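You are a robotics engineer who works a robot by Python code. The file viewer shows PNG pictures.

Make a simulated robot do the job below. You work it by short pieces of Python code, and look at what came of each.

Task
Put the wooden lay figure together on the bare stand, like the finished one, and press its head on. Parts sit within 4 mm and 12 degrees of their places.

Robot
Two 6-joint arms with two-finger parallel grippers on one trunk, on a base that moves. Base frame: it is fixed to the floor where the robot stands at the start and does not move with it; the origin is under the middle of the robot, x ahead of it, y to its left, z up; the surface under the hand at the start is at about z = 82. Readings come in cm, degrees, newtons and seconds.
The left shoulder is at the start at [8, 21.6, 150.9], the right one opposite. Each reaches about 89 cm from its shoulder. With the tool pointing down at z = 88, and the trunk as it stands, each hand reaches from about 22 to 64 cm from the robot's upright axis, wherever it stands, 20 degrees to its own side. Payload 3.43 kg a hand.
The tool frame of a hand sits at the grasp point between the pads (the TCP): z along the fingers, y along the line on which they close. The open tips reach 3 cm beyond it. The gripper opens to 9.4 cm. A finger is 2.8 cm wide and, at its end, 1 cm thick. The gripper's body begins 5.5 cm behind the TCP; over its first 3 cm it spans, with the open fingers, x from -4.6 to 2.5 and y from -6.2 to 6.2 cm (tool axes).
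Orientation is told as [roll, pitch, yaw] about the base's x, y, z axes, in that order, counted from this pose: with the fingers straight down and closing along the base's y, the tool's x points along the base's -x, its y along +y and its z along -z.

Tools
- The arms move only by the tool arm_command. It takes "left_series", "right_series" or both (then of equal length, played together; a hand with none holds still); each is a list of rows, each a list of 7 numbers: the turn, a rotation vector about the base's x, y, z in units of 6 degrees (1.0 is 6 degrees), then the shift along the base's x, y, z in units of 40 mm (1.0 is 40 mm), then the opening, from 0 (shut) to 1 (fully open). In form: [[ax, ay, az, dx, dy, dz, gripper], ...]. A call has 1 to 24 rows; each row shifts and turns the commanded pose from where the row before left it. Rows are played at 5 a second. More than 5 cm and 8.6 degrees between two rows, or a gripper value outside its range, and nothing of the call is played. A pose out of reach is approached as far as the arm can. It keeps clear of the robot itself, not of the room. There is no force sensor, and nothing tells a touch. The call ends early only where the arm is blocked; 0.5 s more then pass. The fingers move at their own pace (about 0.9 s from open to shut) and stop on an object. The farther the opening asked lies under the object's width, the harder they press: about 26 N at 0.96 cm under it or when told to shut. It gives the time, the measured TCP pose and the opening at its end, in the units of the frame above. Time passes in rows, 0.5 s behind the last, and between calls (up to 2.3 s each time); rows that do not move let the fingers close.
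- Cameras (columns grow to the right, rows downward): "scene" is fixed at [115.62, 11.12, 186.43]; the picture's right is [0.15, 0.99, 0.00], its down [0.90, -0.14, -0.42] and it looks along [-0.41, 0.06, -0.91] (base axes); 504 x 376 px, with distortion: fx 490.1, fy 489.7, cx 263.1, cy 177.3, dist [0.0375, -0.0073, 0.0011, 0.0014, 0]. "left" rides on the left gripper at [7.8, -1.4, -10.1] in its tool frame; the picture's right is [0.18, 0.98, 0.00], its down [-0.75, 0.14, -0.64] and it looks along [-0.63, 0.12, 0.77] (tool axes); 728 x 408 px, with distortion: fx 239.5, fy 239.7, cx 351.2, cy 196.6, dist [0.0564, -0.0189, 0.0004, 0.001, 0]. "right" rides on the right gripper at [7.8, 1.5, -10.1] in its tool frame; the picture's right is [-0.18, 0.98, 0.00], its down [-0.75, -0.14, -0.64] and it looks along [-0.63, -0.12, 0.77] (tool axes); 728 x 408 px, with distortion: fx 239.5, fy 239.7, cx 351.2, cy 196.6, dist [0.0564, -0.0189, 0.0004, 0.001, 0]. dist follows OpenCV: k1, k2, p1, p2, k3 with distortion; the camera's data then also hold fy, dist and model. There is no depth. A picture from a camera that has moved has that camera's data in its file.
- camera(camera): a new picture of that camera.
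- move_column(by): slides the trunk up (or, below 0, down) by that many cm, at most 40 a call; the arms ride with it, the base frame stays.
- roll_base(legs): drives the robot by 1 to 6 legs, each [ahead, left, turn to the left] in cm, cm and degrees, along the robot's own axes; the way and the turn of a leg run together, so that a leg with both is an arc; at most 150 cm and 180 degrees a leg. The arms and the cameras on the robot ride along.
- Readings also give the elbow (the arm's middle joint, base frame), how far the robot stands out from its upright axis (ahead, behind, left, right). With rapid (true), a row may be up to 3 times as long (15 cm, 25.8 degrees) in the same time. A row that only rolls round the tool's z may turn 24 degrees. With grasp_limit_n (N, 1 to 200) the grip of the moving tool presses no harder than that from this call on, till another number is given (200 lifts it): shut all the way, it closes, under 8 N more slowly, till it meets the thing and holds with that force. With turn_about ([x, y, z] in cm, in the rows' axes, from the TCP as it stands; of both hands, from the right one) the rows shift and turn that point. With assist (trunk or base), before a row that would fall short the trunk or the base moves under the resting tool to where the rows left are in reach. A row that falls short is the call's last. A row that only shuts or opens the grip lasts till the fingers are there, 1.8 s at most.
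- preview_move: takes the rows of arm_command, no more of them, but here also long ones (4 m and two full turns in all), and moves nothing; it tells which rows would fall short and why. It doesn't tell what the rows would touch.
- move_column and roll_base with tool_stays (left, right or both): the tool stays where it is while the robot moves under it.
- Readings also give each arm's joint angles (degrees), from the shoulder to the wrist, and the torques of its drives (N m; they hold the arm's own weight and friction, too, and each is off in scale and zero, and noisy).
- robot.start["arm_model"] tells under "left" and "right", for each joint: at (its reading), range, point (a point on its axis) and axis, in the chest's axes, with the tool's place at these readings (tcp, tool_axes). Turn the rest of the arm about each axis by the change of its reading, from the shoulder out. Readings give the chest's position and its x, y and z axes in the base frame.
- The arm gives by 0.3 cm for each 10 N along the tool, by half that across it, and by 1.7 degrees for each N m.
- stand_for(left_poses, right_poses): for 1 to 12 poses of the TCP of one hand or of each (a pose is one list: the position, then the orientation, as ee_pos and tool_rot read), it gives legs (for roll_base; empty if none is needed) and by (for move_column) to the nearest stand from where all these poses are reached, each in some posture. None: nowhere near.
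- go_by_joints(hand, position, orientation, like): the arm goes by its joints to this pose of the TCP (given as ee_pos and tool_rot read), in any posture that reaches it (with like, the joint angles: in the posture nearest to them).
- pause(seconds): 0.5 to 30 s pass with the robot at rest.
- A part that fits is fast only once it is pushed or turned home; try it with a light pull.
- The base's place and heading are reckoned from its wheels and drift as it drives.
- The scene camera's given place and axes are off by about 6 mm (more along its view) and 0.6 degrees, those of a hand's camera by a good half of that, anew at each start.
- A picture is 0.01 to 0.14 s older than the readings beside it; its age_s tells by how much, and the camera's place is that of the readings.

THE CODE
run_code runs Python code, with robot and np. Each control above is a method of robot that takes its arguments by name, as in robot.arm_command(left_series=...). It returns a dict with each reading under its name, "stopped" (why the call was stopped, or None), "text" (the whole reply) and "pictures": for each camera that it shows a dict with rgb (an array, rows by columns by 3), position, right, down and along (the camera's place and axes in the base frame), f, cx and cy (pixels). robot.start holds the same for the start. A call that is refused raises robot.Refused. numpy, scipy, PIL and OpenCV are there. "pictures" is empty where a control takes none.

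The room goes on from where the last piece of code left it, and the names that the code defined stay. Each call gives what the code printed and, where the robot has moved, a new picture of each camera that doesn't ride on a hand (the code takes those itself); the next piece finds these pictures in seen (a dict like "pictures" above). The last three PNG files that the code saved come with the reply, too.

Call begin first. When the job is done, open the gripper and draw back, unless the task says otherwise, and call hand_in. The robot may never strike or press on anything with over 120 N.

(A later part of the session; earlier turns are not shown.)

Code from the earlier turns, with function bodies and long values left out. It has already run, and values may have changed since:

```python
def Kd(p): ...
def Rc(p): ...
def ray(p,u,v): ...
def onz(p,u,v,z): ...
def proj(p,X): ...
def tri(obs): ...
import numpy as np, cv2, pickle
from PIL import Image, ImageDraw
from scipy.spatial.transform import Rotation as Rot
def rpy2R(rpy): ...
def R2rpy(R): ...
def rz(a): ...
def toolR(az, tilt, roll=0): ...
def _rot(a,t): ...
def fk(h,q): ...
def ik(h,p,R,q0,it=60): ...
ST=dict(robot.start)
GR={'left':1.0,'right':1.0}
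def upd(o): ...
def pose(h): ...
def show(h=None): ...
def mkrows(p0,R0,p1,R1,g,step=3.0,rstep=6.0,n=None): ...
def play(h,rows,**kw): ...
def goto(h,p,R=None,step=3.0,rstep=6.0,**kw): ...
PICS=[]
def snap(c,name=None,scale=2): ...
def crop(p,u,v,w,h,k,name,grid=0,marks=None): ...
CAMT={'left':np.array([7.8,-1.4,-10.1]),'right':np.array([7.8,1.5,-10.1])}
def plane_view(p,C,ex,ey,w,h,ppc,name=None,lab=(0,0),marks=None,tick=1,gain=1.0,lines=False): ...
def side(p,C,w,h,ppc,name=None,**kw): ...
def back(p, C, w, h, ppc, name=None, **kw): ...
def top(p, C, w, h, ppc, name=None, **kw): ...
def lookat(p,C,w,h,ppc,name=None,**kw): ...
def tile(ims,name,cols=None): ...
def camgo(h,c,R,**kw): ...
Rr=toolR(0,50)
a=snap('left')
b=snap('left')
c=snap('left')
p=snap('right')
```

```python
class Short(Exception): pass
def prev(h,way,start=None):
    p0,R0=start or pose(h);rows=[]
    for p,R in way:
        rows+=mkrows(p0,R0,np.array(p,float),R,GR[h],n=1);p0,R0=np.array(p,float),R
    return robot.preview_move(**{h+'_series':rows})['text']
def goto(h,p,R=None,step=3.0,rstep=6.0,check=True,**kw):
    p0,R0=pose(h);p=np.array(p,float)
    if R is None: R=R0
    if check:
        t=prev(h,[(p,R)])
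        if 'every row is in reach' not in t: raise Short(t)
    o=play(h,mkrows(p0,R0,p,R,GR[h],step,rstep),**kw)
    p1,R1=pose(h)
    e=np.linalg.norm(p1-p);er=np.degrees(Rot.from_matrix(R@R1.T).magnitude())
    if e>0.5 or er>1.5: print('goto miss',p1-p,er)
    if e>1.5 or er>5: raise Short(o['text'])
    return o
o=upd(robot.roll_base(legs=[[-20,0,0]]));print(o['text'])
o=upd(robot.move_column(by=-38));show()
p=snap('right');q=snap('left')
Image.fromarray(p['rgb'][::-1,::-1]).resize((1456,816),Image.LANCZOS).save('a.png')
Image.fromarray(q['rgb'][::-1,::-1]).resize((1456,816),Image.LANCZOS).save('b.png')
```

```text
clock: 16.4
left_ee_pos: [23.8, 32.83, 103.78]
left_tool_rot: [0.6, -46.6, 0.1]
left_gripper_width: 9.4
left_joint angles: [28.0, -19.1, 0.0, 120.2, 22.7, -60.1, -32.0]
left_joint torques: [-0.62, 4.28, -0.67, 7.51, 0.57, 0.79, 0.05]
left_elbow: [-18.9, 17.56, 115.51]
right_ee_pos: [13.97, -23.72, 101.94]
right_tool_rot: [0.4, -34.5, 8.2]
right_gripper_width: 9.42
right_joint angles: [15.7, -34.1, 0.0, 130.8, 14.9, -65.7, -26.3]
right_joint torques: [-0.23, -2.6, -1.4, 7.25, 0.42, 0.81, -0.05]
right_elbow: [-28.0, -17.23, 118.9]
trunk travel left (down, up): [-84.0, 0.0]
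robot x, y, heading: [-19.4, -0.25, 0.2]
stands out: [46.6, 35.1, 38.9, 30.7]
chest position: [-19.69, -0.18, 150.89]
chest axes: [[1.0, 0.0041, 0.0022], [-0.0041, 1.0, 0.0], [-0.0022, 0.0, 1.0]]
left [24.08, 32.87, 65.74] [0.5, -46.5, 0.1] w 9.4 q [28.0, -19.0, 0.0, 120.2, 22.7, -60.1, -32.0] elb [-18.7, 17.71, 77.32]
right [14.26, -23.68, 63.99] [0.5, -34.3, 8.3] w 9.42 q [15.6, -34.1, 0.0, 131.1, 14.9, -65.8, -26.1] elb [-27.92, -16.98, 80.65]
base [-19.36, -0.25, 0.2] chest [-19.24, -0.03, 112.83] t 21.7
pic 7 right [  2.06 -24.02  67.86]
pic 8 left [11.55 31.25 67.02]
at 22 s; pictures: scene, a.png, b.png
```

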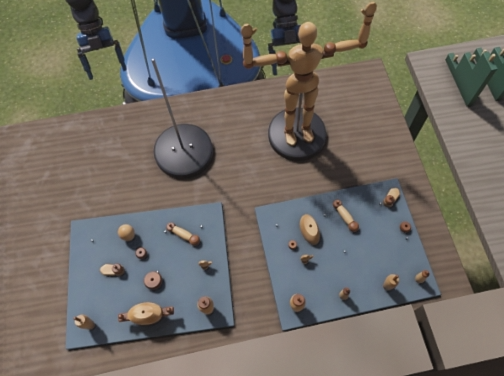

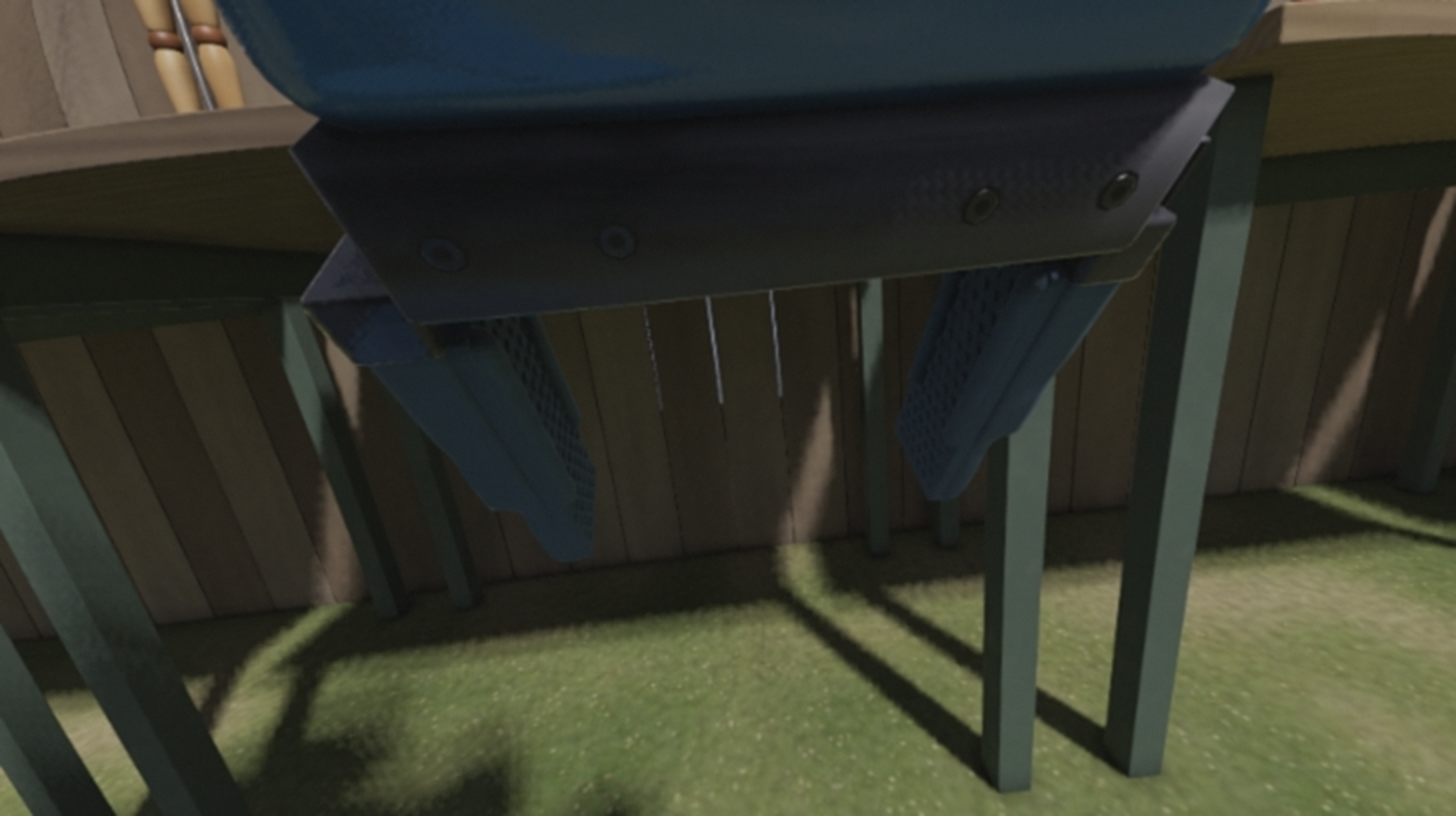

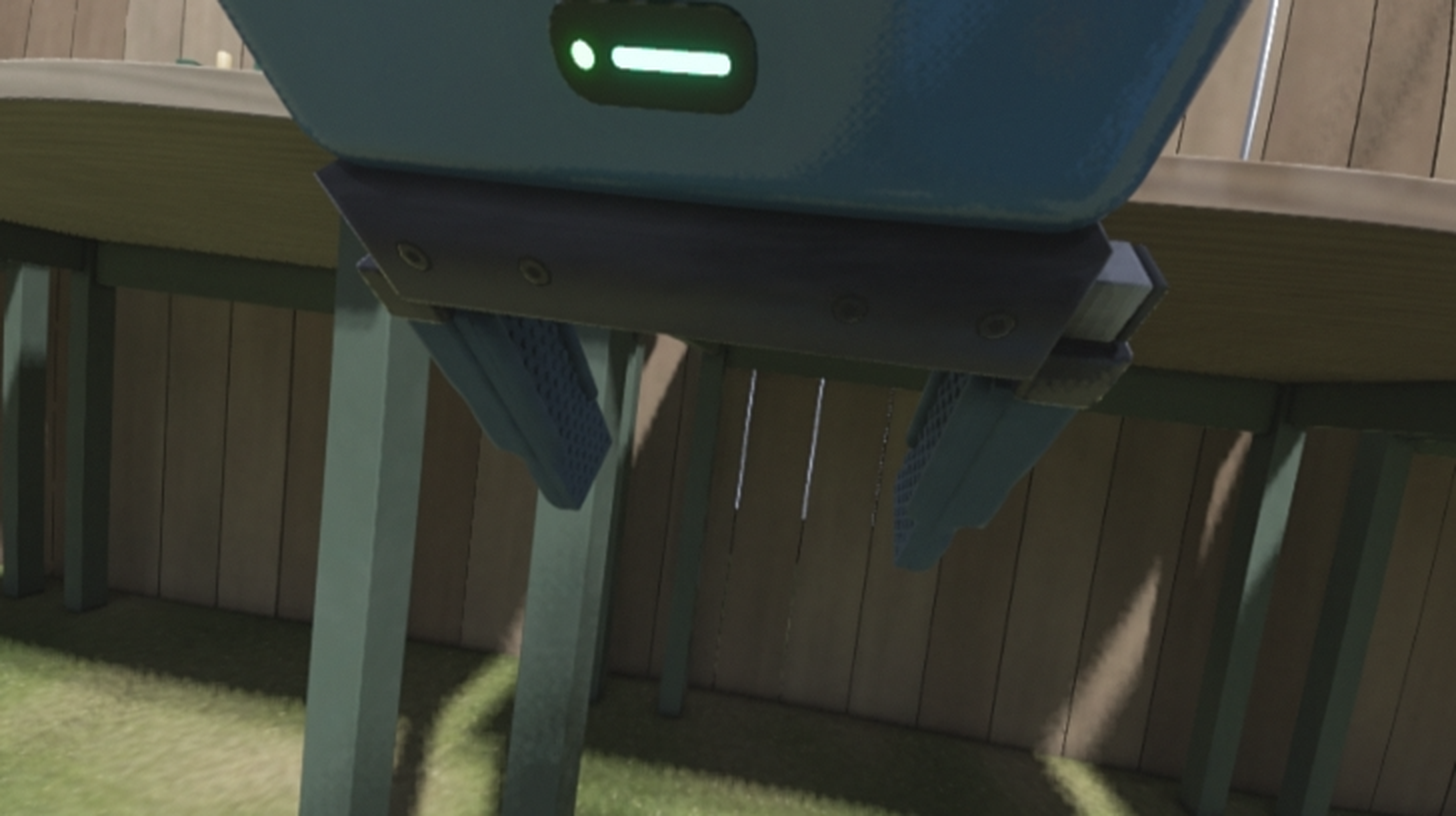

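```python
o=upd(robot.move_column(by=38));show()
goto('right',[28,-25,100],toolR(0,10))
print(prev('right',[([28,-25,100],toolR(80,10)),([28,-25,100],toolR(150,10))]))
goto('right',[28,-25,100],toolR(80,10))
p=snap('right')
goto('right',[28,-25,100],toolR(150,10))
q=snap('right');show()
Image.fromarray(p['rgb'][::-1,::-1]).resize((1456,816),Image.LANCZOS).save('a.png')
Image.fromarray(q['rgb'][::-1,::-1]).resize((1456,816),Image.LANCZOS).save('b.png')
```

```text
left [24.26, 32.87, 103.56] [0.5, -46.5, 0.1] w 9.4 q [28.0, -19.1, 0.0, 120.0, 22.7, -59.9, -32.0] elb [-18.66, 17.51, 115.48]
right [14.41, -23.62, 101.83] [0.5, -34.3, 8.3] w 9.42 q [15.6, -34.0, 0.0, 130.7, 14.9, -65.6, -26.2] elb [-27.71, -16.95, 118.62]
base [-19.36, -0.26, 0.2] chest [-19.23, -0.05, 150.8] t 27.0
every row is in reach
pic 9 right [ 24.7  -34.04 108.58]
pic 10 right [ 35.41 -30.66 108.34]
left [24.15, 32.84, 103.79] [0.5, -46.5, 0.1] w 9.4 q [28.0, -19.1, 0.0, 120.2, 22.7, -60.1, -32.0] elb [-18.49, 17.45, 115.51]
right [27.97, -24.79, 99.77] [0.0, -10.0, 150.2] w 9.42 q [6.8, 11.7, 0.0, 92.0, 4.2, -112.9, -155.5] elb [-0.54, -22.91, 116.01]
base [-19.36, -0.25, 0.2] chest [-19.22, -0.05, 150.8] t 34.6
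at 35 s; pictures: scene, a.png, b.png
```

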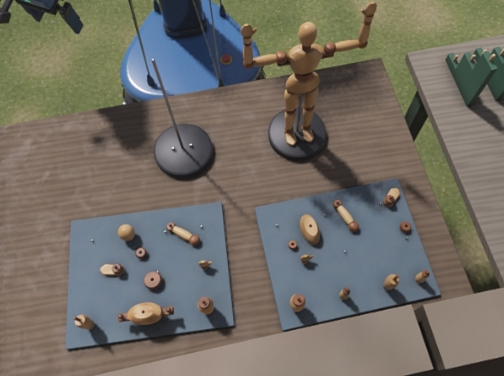

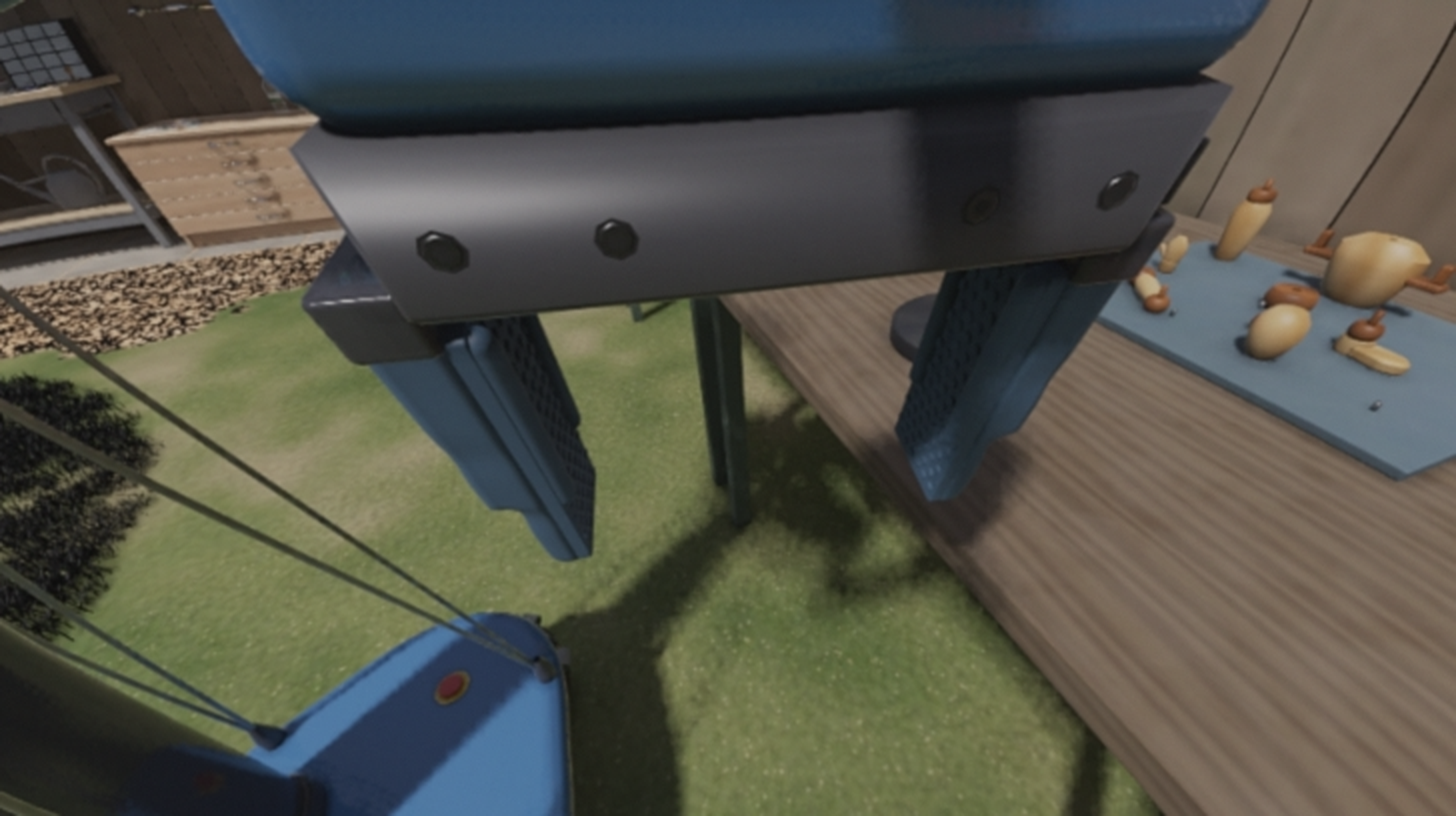

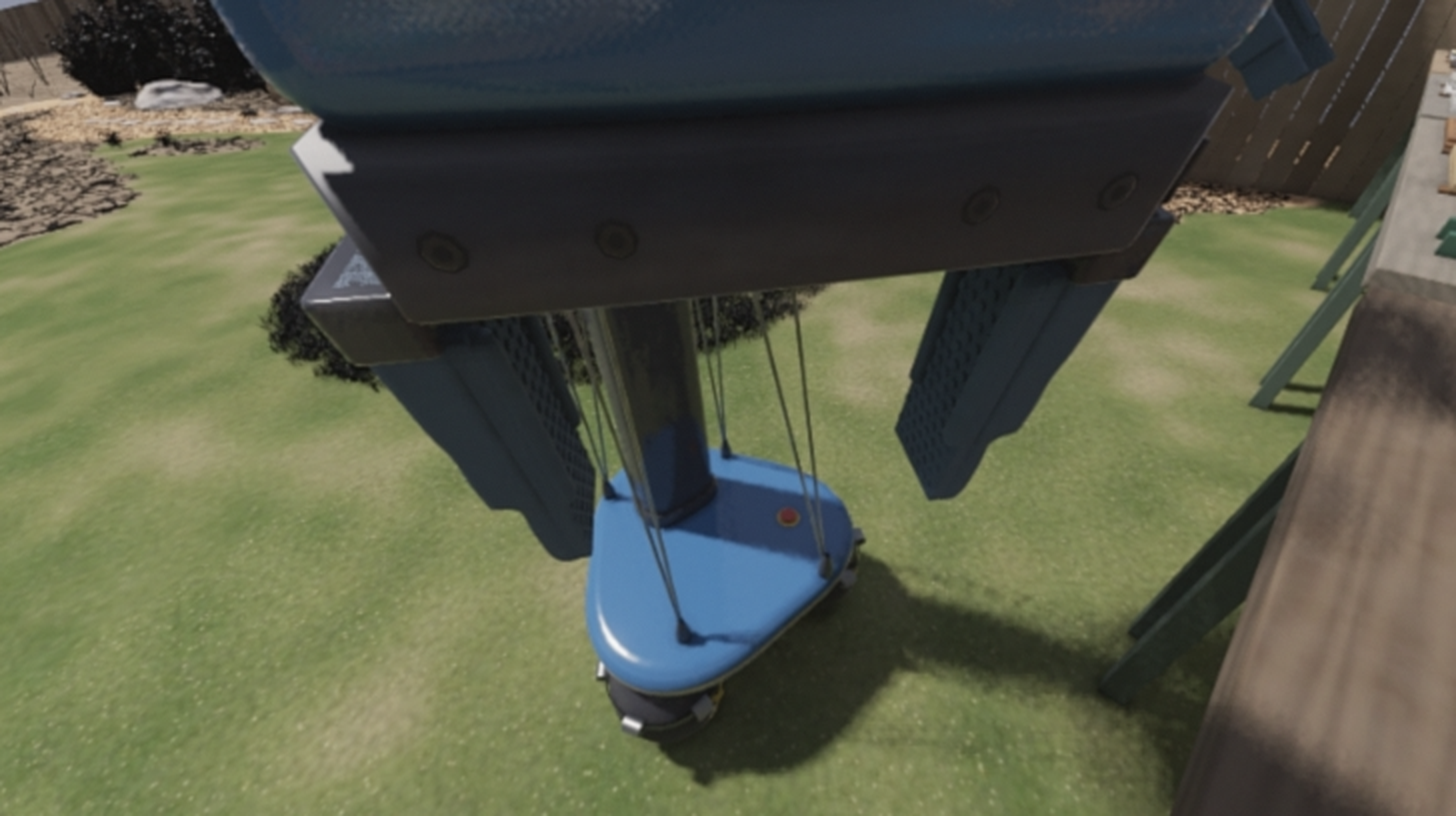

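```python
P9,P10=PICS[9],PICS[10]
def fl(u,v): return (727-(u+.5)/2+.5,407-(v+.5)/2+.5)   # from flipped 2x picture
X,e=tri([(P9,*fl(543,672)),(P10,*fl(825,570))]);print('anchor L',X-[-19.36,-0.25,0],e)
X2,e=tri([(P9,*fl(268,738)),(P10,*fl(726,452))]);print('anchor LB',X2-[-19.36,-0.25,0],e)
def plane(p,a,b):
    n=np.cross(ray(p,*a),ray(p,*b));return n/np.linalg.norm(n),np.array(p['position'])
def line2(pl1,pl2,zs):
    for z in zs:
        A=np.array([pl1[0],pl2[0],[0,0,1]]);b=[pl1[0]@pl1[1],pl2[0]@pl2[1],z];print(np.linalg.solve(A,b)-[-19.36,-0.25,0])
line2(plane(P9,fl(520,655),fl(10,297)),plane(P10,fl(822,550),fl(797,300)),[30,82,120])
line2(plane(P9,fl(520,657),fl(10,412)),plane(P10,fl(820,550),fl(757,300)),[30,82,120])
goto('right',[28,-25,100],toolR(100,10))
print(prev('right',[([22,-22,110],toolR(95,50))]))
print(prev('right',[([15,-12,115],toolR(90,70))]))
```

```text
anchor L [20.36 14.47 22.16] [array([-0.4, -0.8]), array([-0.3,  0.7])]
anchor LB [-21.32  21.34  21.01] [array([-0.3, -0.7]), array([-0.2,  0.4])]
[20.92 12.3  30.  ]
[ 8.29 15.33 82.  ]
[ -0.94  17.55 120.  ]
[22.73 10.74 30.  ]
[10.23  6.45 82.  ]
[  1.09   3.32 120.  ]
right hand would fall short: row 1 (row 1: joint 5 at its end (1 is at the shoulder); short by 8.5 cm and 28.0 degrees; no clear posture reaches the last pose from here; it does with the base -7.1 cm ahead and -7.1 to the left; it does with the tool turned by [1.0, -10.0, -11.0] degrees about the base axes; with assist the robot looks for a place from which the rows are in reach)
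right hand would fall short: row 1 (row 1: joint 5 at its end (1 is at the shoulder); short by 18.3 cm and 47.0 degrees; another posture of the arm reaches the last pose; with assist the robot looks for a place from which the rows are in reach)
at 37 s; pictures: scene
```

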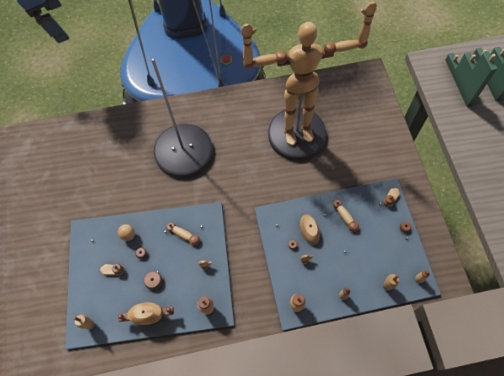

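```python
def chest(): return np.array(ST['chest position'],float),np.array(ST['chest axes'],float).T
def ikw(h,p,R,q0=None,ch=None):
    c,A=ch or chest()
    return ik(h,A.T@(np.array(p,float)-c),A.T@R,ST[h+'_joint angles'] if q0 is None else q0)
def fkw(h,q,ch=None):
    c,A=ch or chest();t,R,P,Ax=fk(h,q);return A@t+c,A@R,P@A.T+c
print(fkw('right',ST['right_joint angles'])[0],ST['right_ee_pos'])
for p,R in [([22,-2,118],toolR(90,45)),([20,0,112],toolR(90,45)),([22,5,118],toolR(85,50))]:
    print(ikw('right',p,R),prev('right',[(p,R)]))
goto('left',[24,36,105],toolR(0,50))
goto('right',[22,0,105],toolR(90,25))
goto('right',[20,3,112],toolR(90,48))
p=snap('right');show()
plane_view(p,[5,33,112],np.array([1.,0,0]),np.array([0,0,1.]),60,40,24,'a',lab=(5,112),tick=2,gain=1.3,marks=list(fkw('left',ST['left_joint angles'])[2])+[pose('left')[0]])
```

```text
[ 28.18 -24.98 100.16] [27.97, -24.95, 100.13]
(array([  -8.49,    4.94,    0.  ,  124.81,   48.78, -111.7 ,  -54.86]), np.float64(0.0006463851753345759)) right hand would fall short: row 1 (row 1: joint 5 at its end (1 is at the shoulder); short by 21.1 cm and 26.0 degrees; another posture of the arm reaches the last pose; with assist the robot looks for a place from which the rows are in reach)
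(array([ -12.58,   -2.1 ,    0.  ,  120.83,   44.76, -101.69,  -60.8 ]), np.float64(0.00015606849926579904)) every row is in reach
(array([-18.75,   3.86,   0.  , 123.35,  44.99, -98.11, -47.28]), np.float64(6.73420809038546e-05)) every row is in reach
Traceback (most recent call last):
  File "code10", line 11, in <module>
    goto('left',[24,36,105],toolR(0,50))
    ~~~~^^^^^^^^^^^^^^^^^^^^^^^^^^^^^^^^
  File "code7", line 13, in goto
    if 'every row is in reach' not in t: raise Short(t)
                                         ^^^^^^^^^^^^^^
Short: left hand would fall short: row 1 (row 1: the arm would meet the robot's body; short by 3.4 cm and 4.0 degrees; the last pose is in reach with the trunk moved by -10.0 cm; with assist the robot looks for a place from which the rows are in reach)
at 37 s; pictures: scene
```

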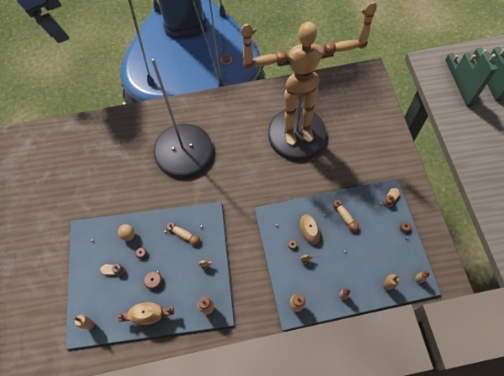

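```python
goto('left',[32,33,105],toolR(0,50))
goto('right',[22,-10,103],toolR(90,35))
goto('right',[22,3,112],toolR(88,50))
p=snap('right');show()
plane_view(p,[12,31,110],np.array([1.,0,0]),np.array([0,0,1.]),56,30,26,'a',lab=(12,110),tick=2,gain=1.3,marks=list(fkw('left',ST['left_joint angles'])[2])+[pose('left')[0]])
goto('right',[22,5,122],toolR(85,55))
p=snap('right');show()
plane_view(p,[12,31,115],np.array([1.,0,0]),np.array([0,0,1.]),56,30,26,'b',lab=(12,115),tick=2,gain=1.3,marks=list(fkw('left',ST['left_joint angles'])[2])+[pose('left')[0]])
```

```text
pic 11 right [ 20.1   -9.59 112.54]
left [31.93, 32.75, 104.95] [-0.2, -49.7, 0.2] w 9.4 q [22.1, -8.6, 0.0, 112.1, 20.1, -57.7, -25.9] elb [-13.1, 20.77, 114.51]
right [21.81, 2.91, 111.99] [0.6, -49.9, 88.1] w 9.42 q [-14.9, 0.1, 0.0, 116.0, 47.5, -95.1, -59.5] elb [-7.27, -20.53, 114.58]
base [-19.36, -0.25, 0.2] chest [-19.24, -0.06, 150.8] t 41.7
pic 12 right [ 19.73  -7.63 121.47]
left [31.94, 32.77, 104.94] [-0.2, -49.7, 0.2] w 9.4 q [22.1, -8.7, 0.0, 112.1, 20.1, -57.6, -25.9] elb [-13.1, 20.77, 114.51]
right [22.36, 4.85, 122.05] [-0.5, -55.2, 85.2] w 9.42 q [-16.7, 6.0, 0.0, 126.3, 50.1, -98.8, -44.1] elb [-4.06, -19.41, 114.94]
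base [-19.36, -0.25, 0.2] chest [-19.22, -0.03, 150.8] t 42.9
at 43 s; pictures: scene, a.png, b.png
```

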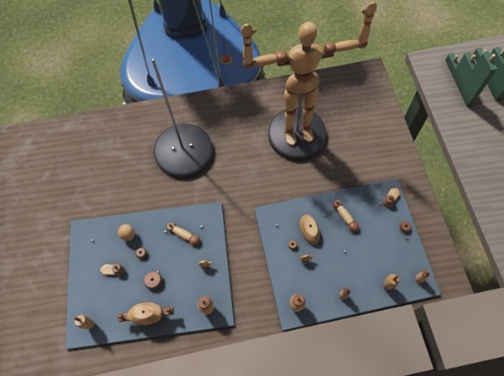

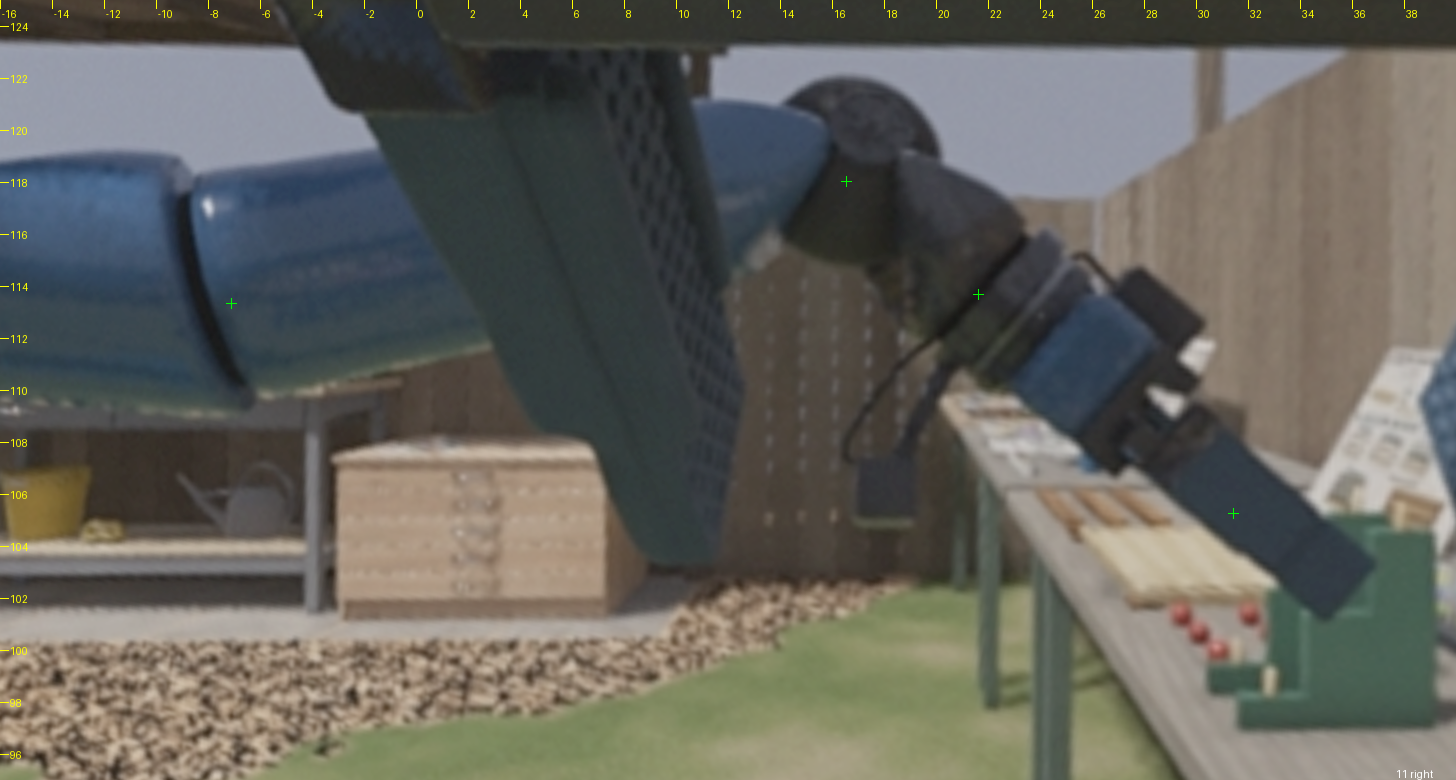

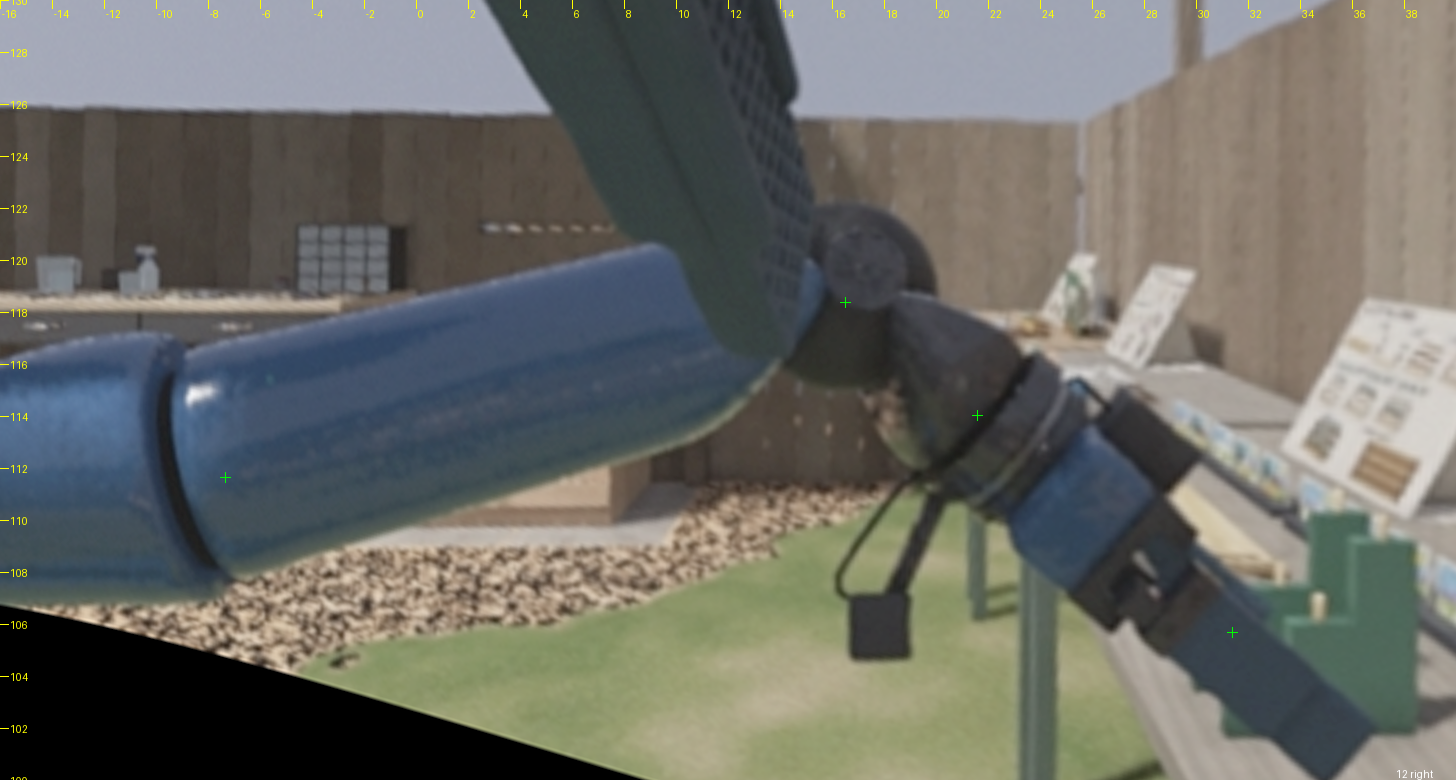

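```python
def seg(a,b,r,n): return [(np.array(a,float)+(np.array(b,float)-a)*t,r) for t in np.linspace(0,1,n)]
def hand_pts(h,w):
    L=[]
    for sy in(-1,1):
        for z in (2.5,1.5,0.5,-0.5,-1.5,-2.5,-3.5,-4.5):
            th=1.0 if z>1 else 1.5 if z>-2 else 2.0
            for x in(-0.9,0,0.9):
                L.append(([x,sy*(w/2+0.5),z],0.5,'finger'))
                if th>1: L.append(([x,sy*(w/2+th-0.5),z],0.5,'finger'))
    for y in np.linspace(-5.2,5.2,9):
        for x in(-1.5,0,1.5):
            for z in(-6.5,-8): L.append(([x,y,z],1.0,'body'))
    for y in(-2.5,0,2.5): L.append(([0,y,-10],2.8,'body'))
    for y in(-1,1):
        for z in(-8,-10): L.append(([-3.5,y,z],1.2,'box'))
    for z in(-12,-14,-16,-18): L.append(([0,0,z],3.6,'wrist'))
    L.append(([0,0,-20.5],4.3,'wrist'))
    cy=CAMT[h][1]
    L.append(([8.55,cy,-11.0],2.0,'cam'))
    for t in(0.3,0.6): L.append(([8.5-5*t,cy,-12-2*t],1.3,'cam'))
    return np.array([l[0] for l in L],float),np.array([l[1] for l in L]),[l[2] for l in L]
def arm_pts(h,q,w,ch=None):
    t,R,P=fkw(h,q,ch);X,r,n=hand_pts(h,w);X=X@R.T+t
    ex=seg(P[1],P[3],6.0,10);nn=['upper']*10
    ex+=seg(P[3],P[4],5.5,4);nn+=['elbow']*4
    ex+=seg(P[4],P[5],4.2,9);nn+=['fore']*9
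    return np.vstack([X,[e[0] for e in ex]]),np.r_[r,[e[1] for e in ex]],n+nn
FX,FY=59.2,27.9
OBS={'rod':([58.8,0.3,84],[58.8,0.3,116.5],0.35),
 'fbody':([FX,FY-1.6,84],[FX,FY-1.6,113],2.4),'fbody2':([FX,FY+1.6,84],[FX,FY+1.6,113],2.4),'fhead':([FX,FY,114],[FX,FY,119],2),
 'farms':([FX,FY-11.2,112.7],[FX,FY+11.4,112.7],1.5),'fR':([FX,FY-11.2,112.7],[FX,FY-11.2,122.5],1.5),'fL':([FX,FY+11.4,112.7],[FX,FY+11.4,122.5],1.5),
 'green':([45,70,88],[65,70,88],9)}
DISCS={'stand':(58.8,0.3,7.5,84.0),'fstand':(FX,FY,7.5,84.0)}
def segd(X,a,b):
    a=np.array(a,float);d=np.array(b,float)-a;t=np.clip((X-a)@d/max(d@d,1e-9),0,1);return np.linalg.norm(X-a-t[:,None]*d,axis=1)
def boxd(X,lo,hi):
    d=np.maximum(np.array(lo)-X,X-np.array(hi));return np.linalg.norm(np.maximum(d,0),axis=1)+np.minimum(d.max(1),0)
BOX={'table':([40,-130,78],[112,150,82]),'trayA':([72.5,-26,80],[101,8.5,83]),'trayB':([74,15,80],[103,51,83]),'fence':([110,-200,0],[130,200,200])}
def clear_pts(X,r,n,skip=()):
    out=[]
    for k,(a,b,rr) in OBS.items():
        if k in skip: continue
        d=segd(X,a,b)-r-rr;i=d.argmin();out.append((round(d[i],2),k,n[i]))
    for k,(lo,hi) in BOX.items():
        if k in skip: continue
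        d=boxd(X,lo,hi)-r;i=d.argmin();out.append((round(d[i],2),k,n[i]))
    for k,(x,y,rr,z) in DISCS.items():
        if k in skip: continue
        a=np.hypot(X[:,0]-x,X[:,1]-y)-rr;b=X[:,2]-z
        d=np.hypot(np.maximum(a,0),np.maximum(b,0))+np.minimum(np.maximum(a,b),0)-r;i=d.argmin();out.append((round(d[i],2),k,n[i]))
    return sorted([(float(a),b,c) for a,b,c in out])
def clear(h,q,w=9.4,ch=None,skip=()): return clear_pts(*arm_pts(h,q,w,ch),skip)
def mkch(x,y,hd=0,z=150.85): return np.array([x,y,z],float),rz(hd)
def pathcheck(h,way,w=None,ch=None,skip=(),q0=None,start=None):
    q=np.array(ST[h+'_joint angles'] if q0 is None else q0,float)
    if w is None: w=ST[h+'_gripper_width']
    p0,R0=start or fkw(h,q,ch)[:2];worst={};emax=0;jump=0
    for p,R in way:
        p=np.array(p,float);rv=Rot.from_matrix(R@R0.T).as_rotvec()
        n=int(max(1,np.linalg.norm(p-p0)/1.5,np.degrees(np.linalg.norm(rv))/4))
        for t in np.arange(1,n+1)/n:
            qn,e=ikw(h,p0+(p-p0)*t,Rot.from_rotvec(rv*t).as_matrix()@R0,q,ch);emax=max(emax,e);jump=max(jump,np.abs(qn-q).max());q=qn
            for d,k,l in clear(h,q,w,ch,skip)[:4]:
                if k not in worst or d<worst[k][0]: worst[k]=(d,k,l)
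        p0,R0=p,R
    return sorted(worst.values())[:3],round(float(emax),2),round(float(jump),1),q
PARTS={'head':(78.5,-12.8,88,1.8),'kneeA':(82.9,-10.3,85,1.3),'handA':(88,3,87,1.5),'footA':(85.6,-17,86,3),'waist':(89.4,-8,85.2,2),'chest':(96.4,-9.5,89,5.8),'thighA':(96,2.2,91.5,1.6),'shinA':(96,-21.4,92.6,1.3),'uarmA':(80.1,-1,86,4.3),
'pelvis':(83.7,26.2,87,3.6),'uarmB':(81.5,35,86,4.3),'footB':(78.5,46.3,86,3),'kneeB':(86,47,85,1.3),'neck':(86,22,84.6,0.9),'handB':(90,24.2,87,1.5),'thighB':(99,20.8,91.5,1.6),'farm1':(98.7,30.6,90,1.1),'shinB':(97.9,40.4,92.6,1.3),'farm2':(97.7,47.1,90,1.1)}
for k,(x,y,z,r_) in PARTS.items(): DISCS[k]=(x,y,r_,z)
# park poses, relative to the base
b=np.array([-19.3,-0.1,0])
print(pathcheck('left',[(b+[30,58,112],toolR(55,35)),(b+[12,64,112],toolR(85,35))]))
print(prev('left',[(b+[30,58,112],toolR(55,35)),(b+[12,64,112],toolR(85,35))]))
print(pathcheck('right',[(b+[46,-15,112],toolR(30,35)),(b+[48,-21,108],toolR(0,25))]))
print(prev('right',[(b+[46,-15,112],toolR(30,35)),(b+[48,-21,108],toolR(0,25))]))
```

```text
([(21.75, 'table', 'finger'), (22.6, 'fbody2', 'finger'), (22.73, 'fbody', 'finger')], 0.0, 2.1, array([ 84.14,  -2.34,   0.  , 125.64,  -0.36, -88.3 ,   0.52]))
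every row is in reach
([(25.34, 'table', 'finger'), (28.31, 'rod', 'finger'), (30.97, 'fR', 'finger')], 0.0, 3.5, array([ -0.62,  -3.26,   0.  , 122.24,  -0.35, -93.98,   0.76]))
every row is in reach
at 43 s; pictures: scene
```

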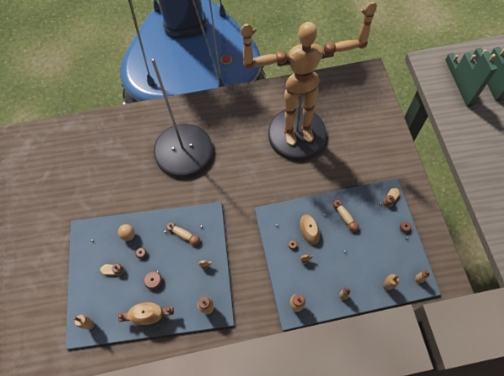

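```python
def mv(h,way,minc=1.5,skip=(),w=None,**kw):
    res,e,j,q=pathcheck(h,way,skip=skip,w=w)
    if res[0][0]<minc or e>0.5 or j>25: raise Short('model: %s e=%s jump=%s q=%s'%(res,e,j,q))
    t=prev(h,way)
    if 'every row is in reach' not in t: raise Short(t)
    p0,R0=pose(h);rows=[]
    for p,R in way:
        rows+=mkrows(p0,R0,np.array(p,float),R,GR[h],kw.get('step',2.5),kw.get('rstep',5.0));p0,R0=np.array(p,float),R
    o=play(h,rows)
    p1,R1=pose(h);e=np.linalg.norm(p1-p0);er=np.degrees(Rot.from_matrix(R0@R1.T).magnitude())
    if e>0.5 or er>1.5: print('mv miss',p1-p0,er)
    if e>1.5 or er>5: raise Short(o['text'])
    return res[0]
def drive(x,y,hd=0,**kw):
    bx,by,bh=ST['robot x, y, heading'];d=rz(-bh)@np.array([x-bx,y-by,0])
    o=upd(robot.roll_base(legs=[[float(d[0]),float(d[1]),float(hd-bh)]],**kw));print('base',ST['robot x, y, heading'],ST['chest position']);return o
def drivecheck(x,y,hd=0,z=None,skip=()):
    c,A=chest();h0=ST['robot x, y, heading'][2];z=z or c[2];out={}
    for t in np.linspace(0,1,25):
        ch=mkch(c[0]+(x-c[0])*t,c[1]+(y-c[1])*t,h0+(hd-h0)*t,c[2]+(z-c[2])*t)
        for h in('left','right'):
            r_=clear(h,ST[h+'_joint angles'],ST[h+'_gripper_width'],ch,skip)[0]
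            if h not in out or r_<out[h]: out[h]=r_
    return out
mv('left',[(b+[30,58,112],toolR(55,35)),(b+[12,64,112],toolR(85,35))])
mv('right',[(b+[46,-15,112],toolR(30,35)),(b+[48,-21,108],toolR(0,25))])
print(drivecheck(22,0))
drive(22,0);show();print(ST['stands out'])
p=snap('right')
top(p,[87,-9,84],38,32,32,'a',tick=2,gain=1.2)
```

```text
{'left': (13.34, 'green', 'finger'), 'right': (14.19, 'rod', 'finger')}
base [20.49, 0.36, 0.5] [20.45, 0.62, 150.91]
left [32.23, 64.76, 111.99] [-0.2, -35.0, 85.0] w 9.4 q [84.1, -2.2, 0.0, 125.4, -0.1, -88.2, 0.2] elb [28.85, 24.28, 114.6]
right [68.45, -19.94, 108.07] [0.1, -24.9, 0.2] w 9.42 q [-1.2, -3.1, 0.0, 122.1, -0.6, -94.1, 1.3] elb [30.41, -20.74, 114.49]
base [20.49, 0.36, 0.5] chest [20.45, 0.62, 150.91] t 56.3
[50.4, 35.9, 67.4, 31.0]
pic 13 right [ 57.27 -18.49 113.91]
at 56 s; pictures: scene, a.png
```

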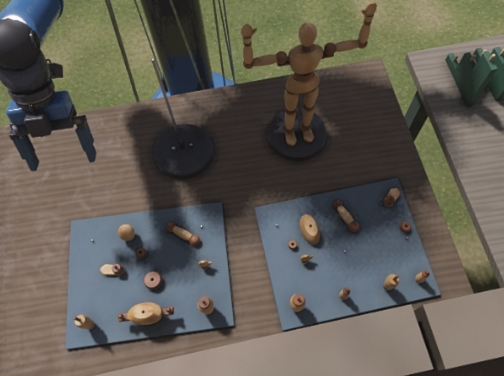

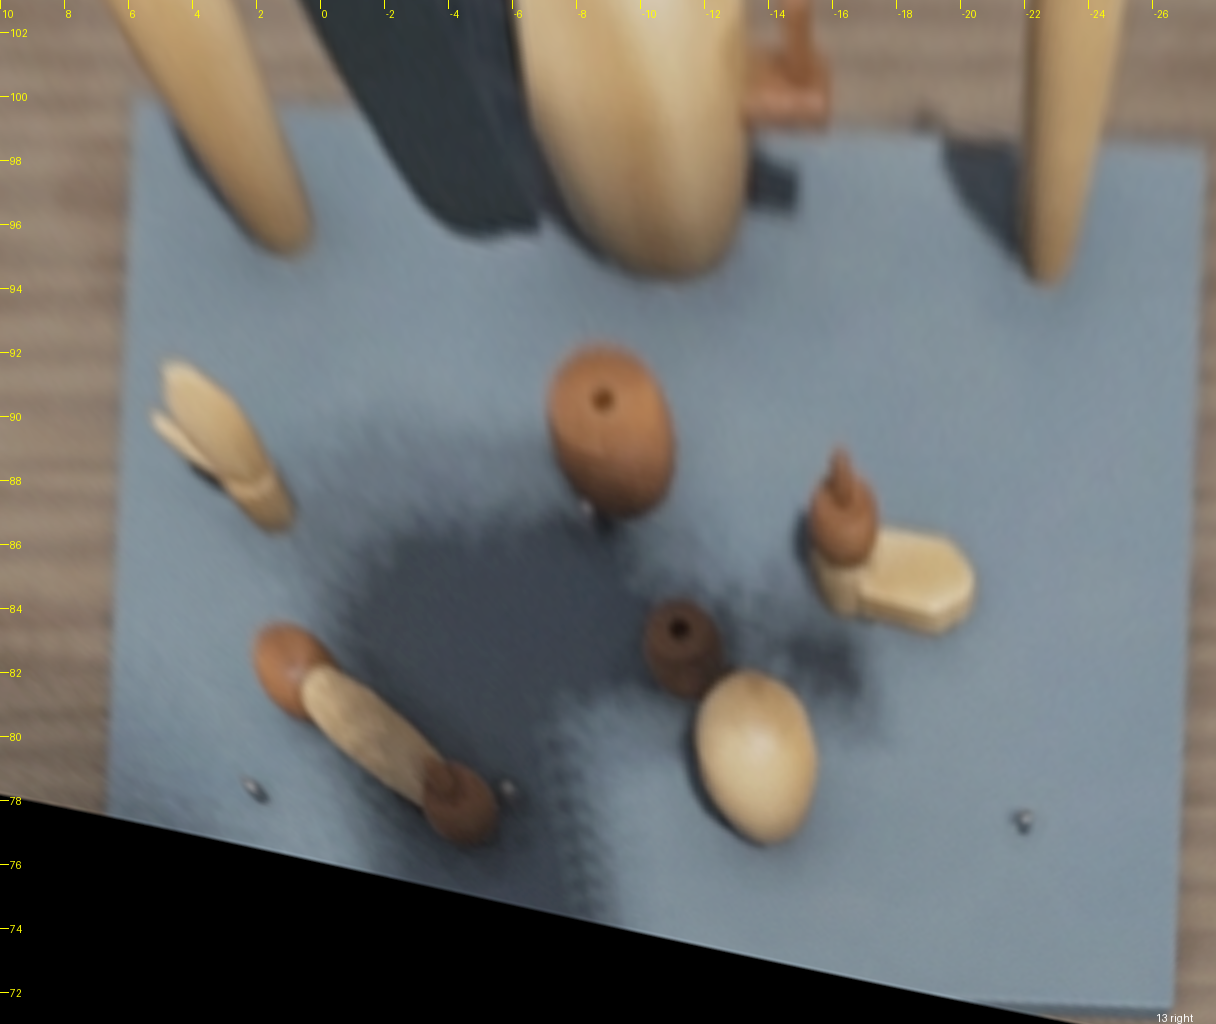

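```python
print(drivecheck(20.45,0.62,0.5,z=138))
def column(z):
    while abs(z-ST['chest position'][2])>0.3:
        by=float(np.clip(z-ST['chest position'][2],-40,40));upd(robot.move_column(by=by))
        if abs(by)<40: break
mv('right',[([70,-20,116],toolR(0,30))])
column(138)
views=[([76,-16,98],toolR(0,10)),([84,-18,100],toolR(0,5)),([86,-8,100],toolR(10,5)),([84,-2,99],toolR(20,10)),([88,-16,99],toolR(0,30)),([88,-4,99],toolR(10,30))]
ids=[]
for p_,R_ in views:
    try:
        print(mv('right',[(p_,R_)]));ids.append(snap('right')['id'])
    except Short as e: print('skip',p_,e)
show('right')
tile([Image.fromarray(PICS[i]['rgb'][::-1,::-1][140:]).resize((1092,402),Image.LANCZOS) for i in ids[:3]],'a',1)
tile([Image.fromarray(PICS[i]['rgb'][::-1,::-1][140:]).resize((1092,402),Image.LANCZOS) for i in ids[3:]],'b',1)
```

```text
{'left': (3.01, 'green', 'finger'), 'right': (7.93, 'head', 'finger')}
(7.09, 'head', 'finger')
pic 14 right [ 66.53 -14.54 106.89]
mv miss [ 0.19  0.23 -0.44] 0.3058687836910544
(7.41, 'head', 'finger')
pic 15 right [ 75.43 -16.34 109.  ]
(8.25, 'rod', 'elbow')
pic 16 right [ 77.06  -8.18 109.66]
(4.52, 'rod', 'elbow')
pic 17 right [ 74.94  -3.87 107.7 ]
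(5.42, 'rod', 'elbow')
pic 18 right [ 76.07 -14.58 103.74]
(6.08, 'rod', 'elbow')
pic 19 right [ 76.1   -4.5  103.58]
right [87.98, -4.0, 98.84] [0.1, -30.0, 9.6] w 9.42 q [-16.7, 28.7, 0.0, 83.6, -3.9, -82.6, 7.1] elb [48.44, -14.81, 108.09]
base [20.51, 0.36, 0.5] chest [20.44, 0.58, 137.89] t 68.1
at 68 s; pictures: scene, a.png, b.png
```

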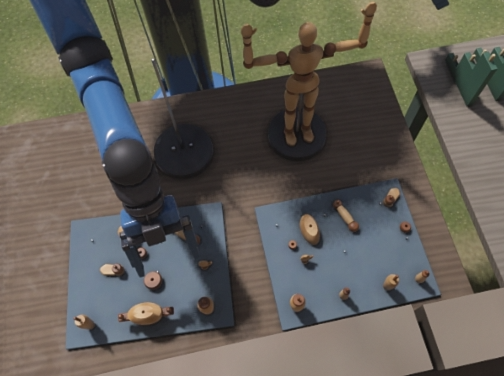

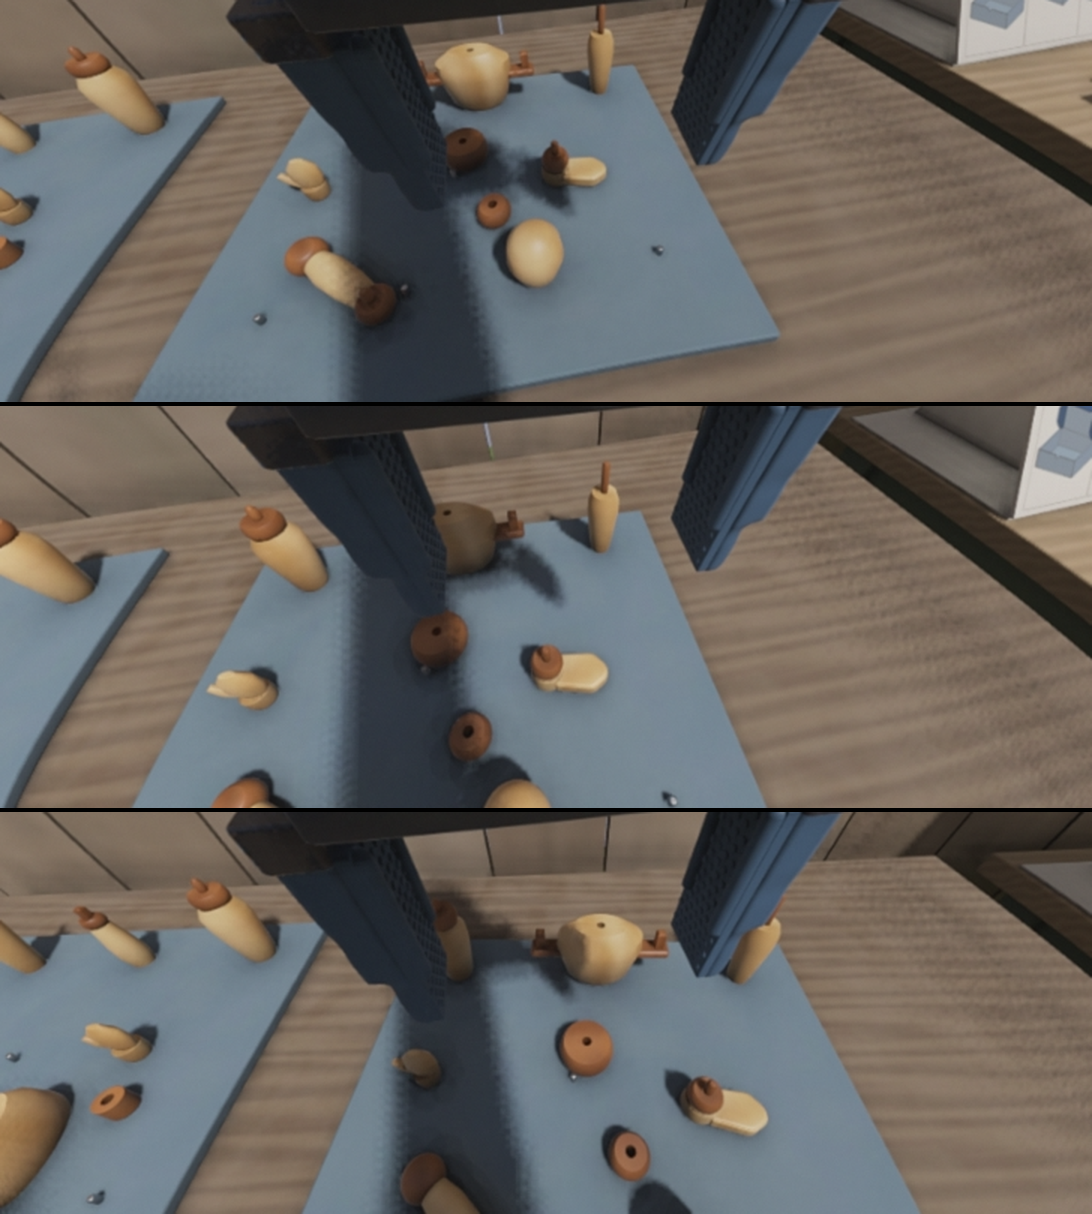

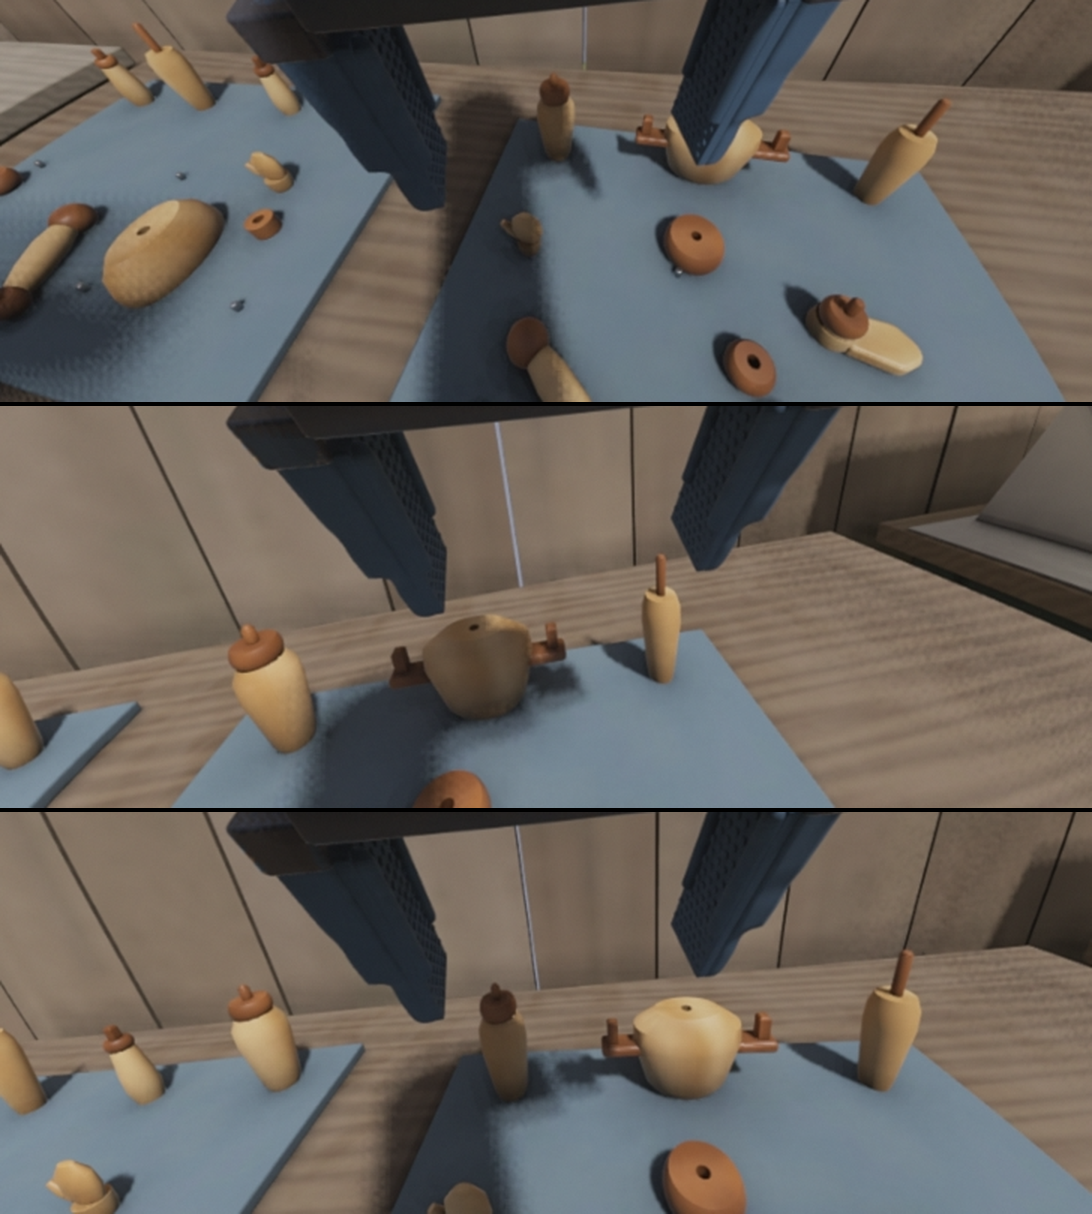

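```python
tile([lookat(19,[95.5,-10.5,87],14,9,50,gain=1.2),lookat(18,[95.5,-10.5,87],14,9,50,gain=1.5),lookat(17,[85,-17.5,84.5],8,6,75,gain=1.2),lookat(14,[79.5,-2,84.5],11,7,63,gain=1.6)],'a',2)
tile([lookat(18,[96,1,88],6,11,70,gain=1.2),lookat(19,[95.5,-22.5,88],6,11,70,gain=1.2),lookat(19,[98,29.5,87],6,11,70,gain=1.2)],'b')
tile([lookat(17,[87,2,85],5,6,90,gain=1.8),lookat(15,[87,2,85],5,6,90,gain=1.2),lookat(16,[89,23.5,85],5,6,90,gain=1.2),lookat(17,[82.3,-11.2,84],5,5,90,gain=1.2),lookat(17,[88.7,-9,84],5,5,90,gain=1.2),lookat(17,[85.5,21,84],5,5,90,gain=1.2)],'c',3)
```

```text
at 68 s; pictures: a.png, b.png, c.png
```

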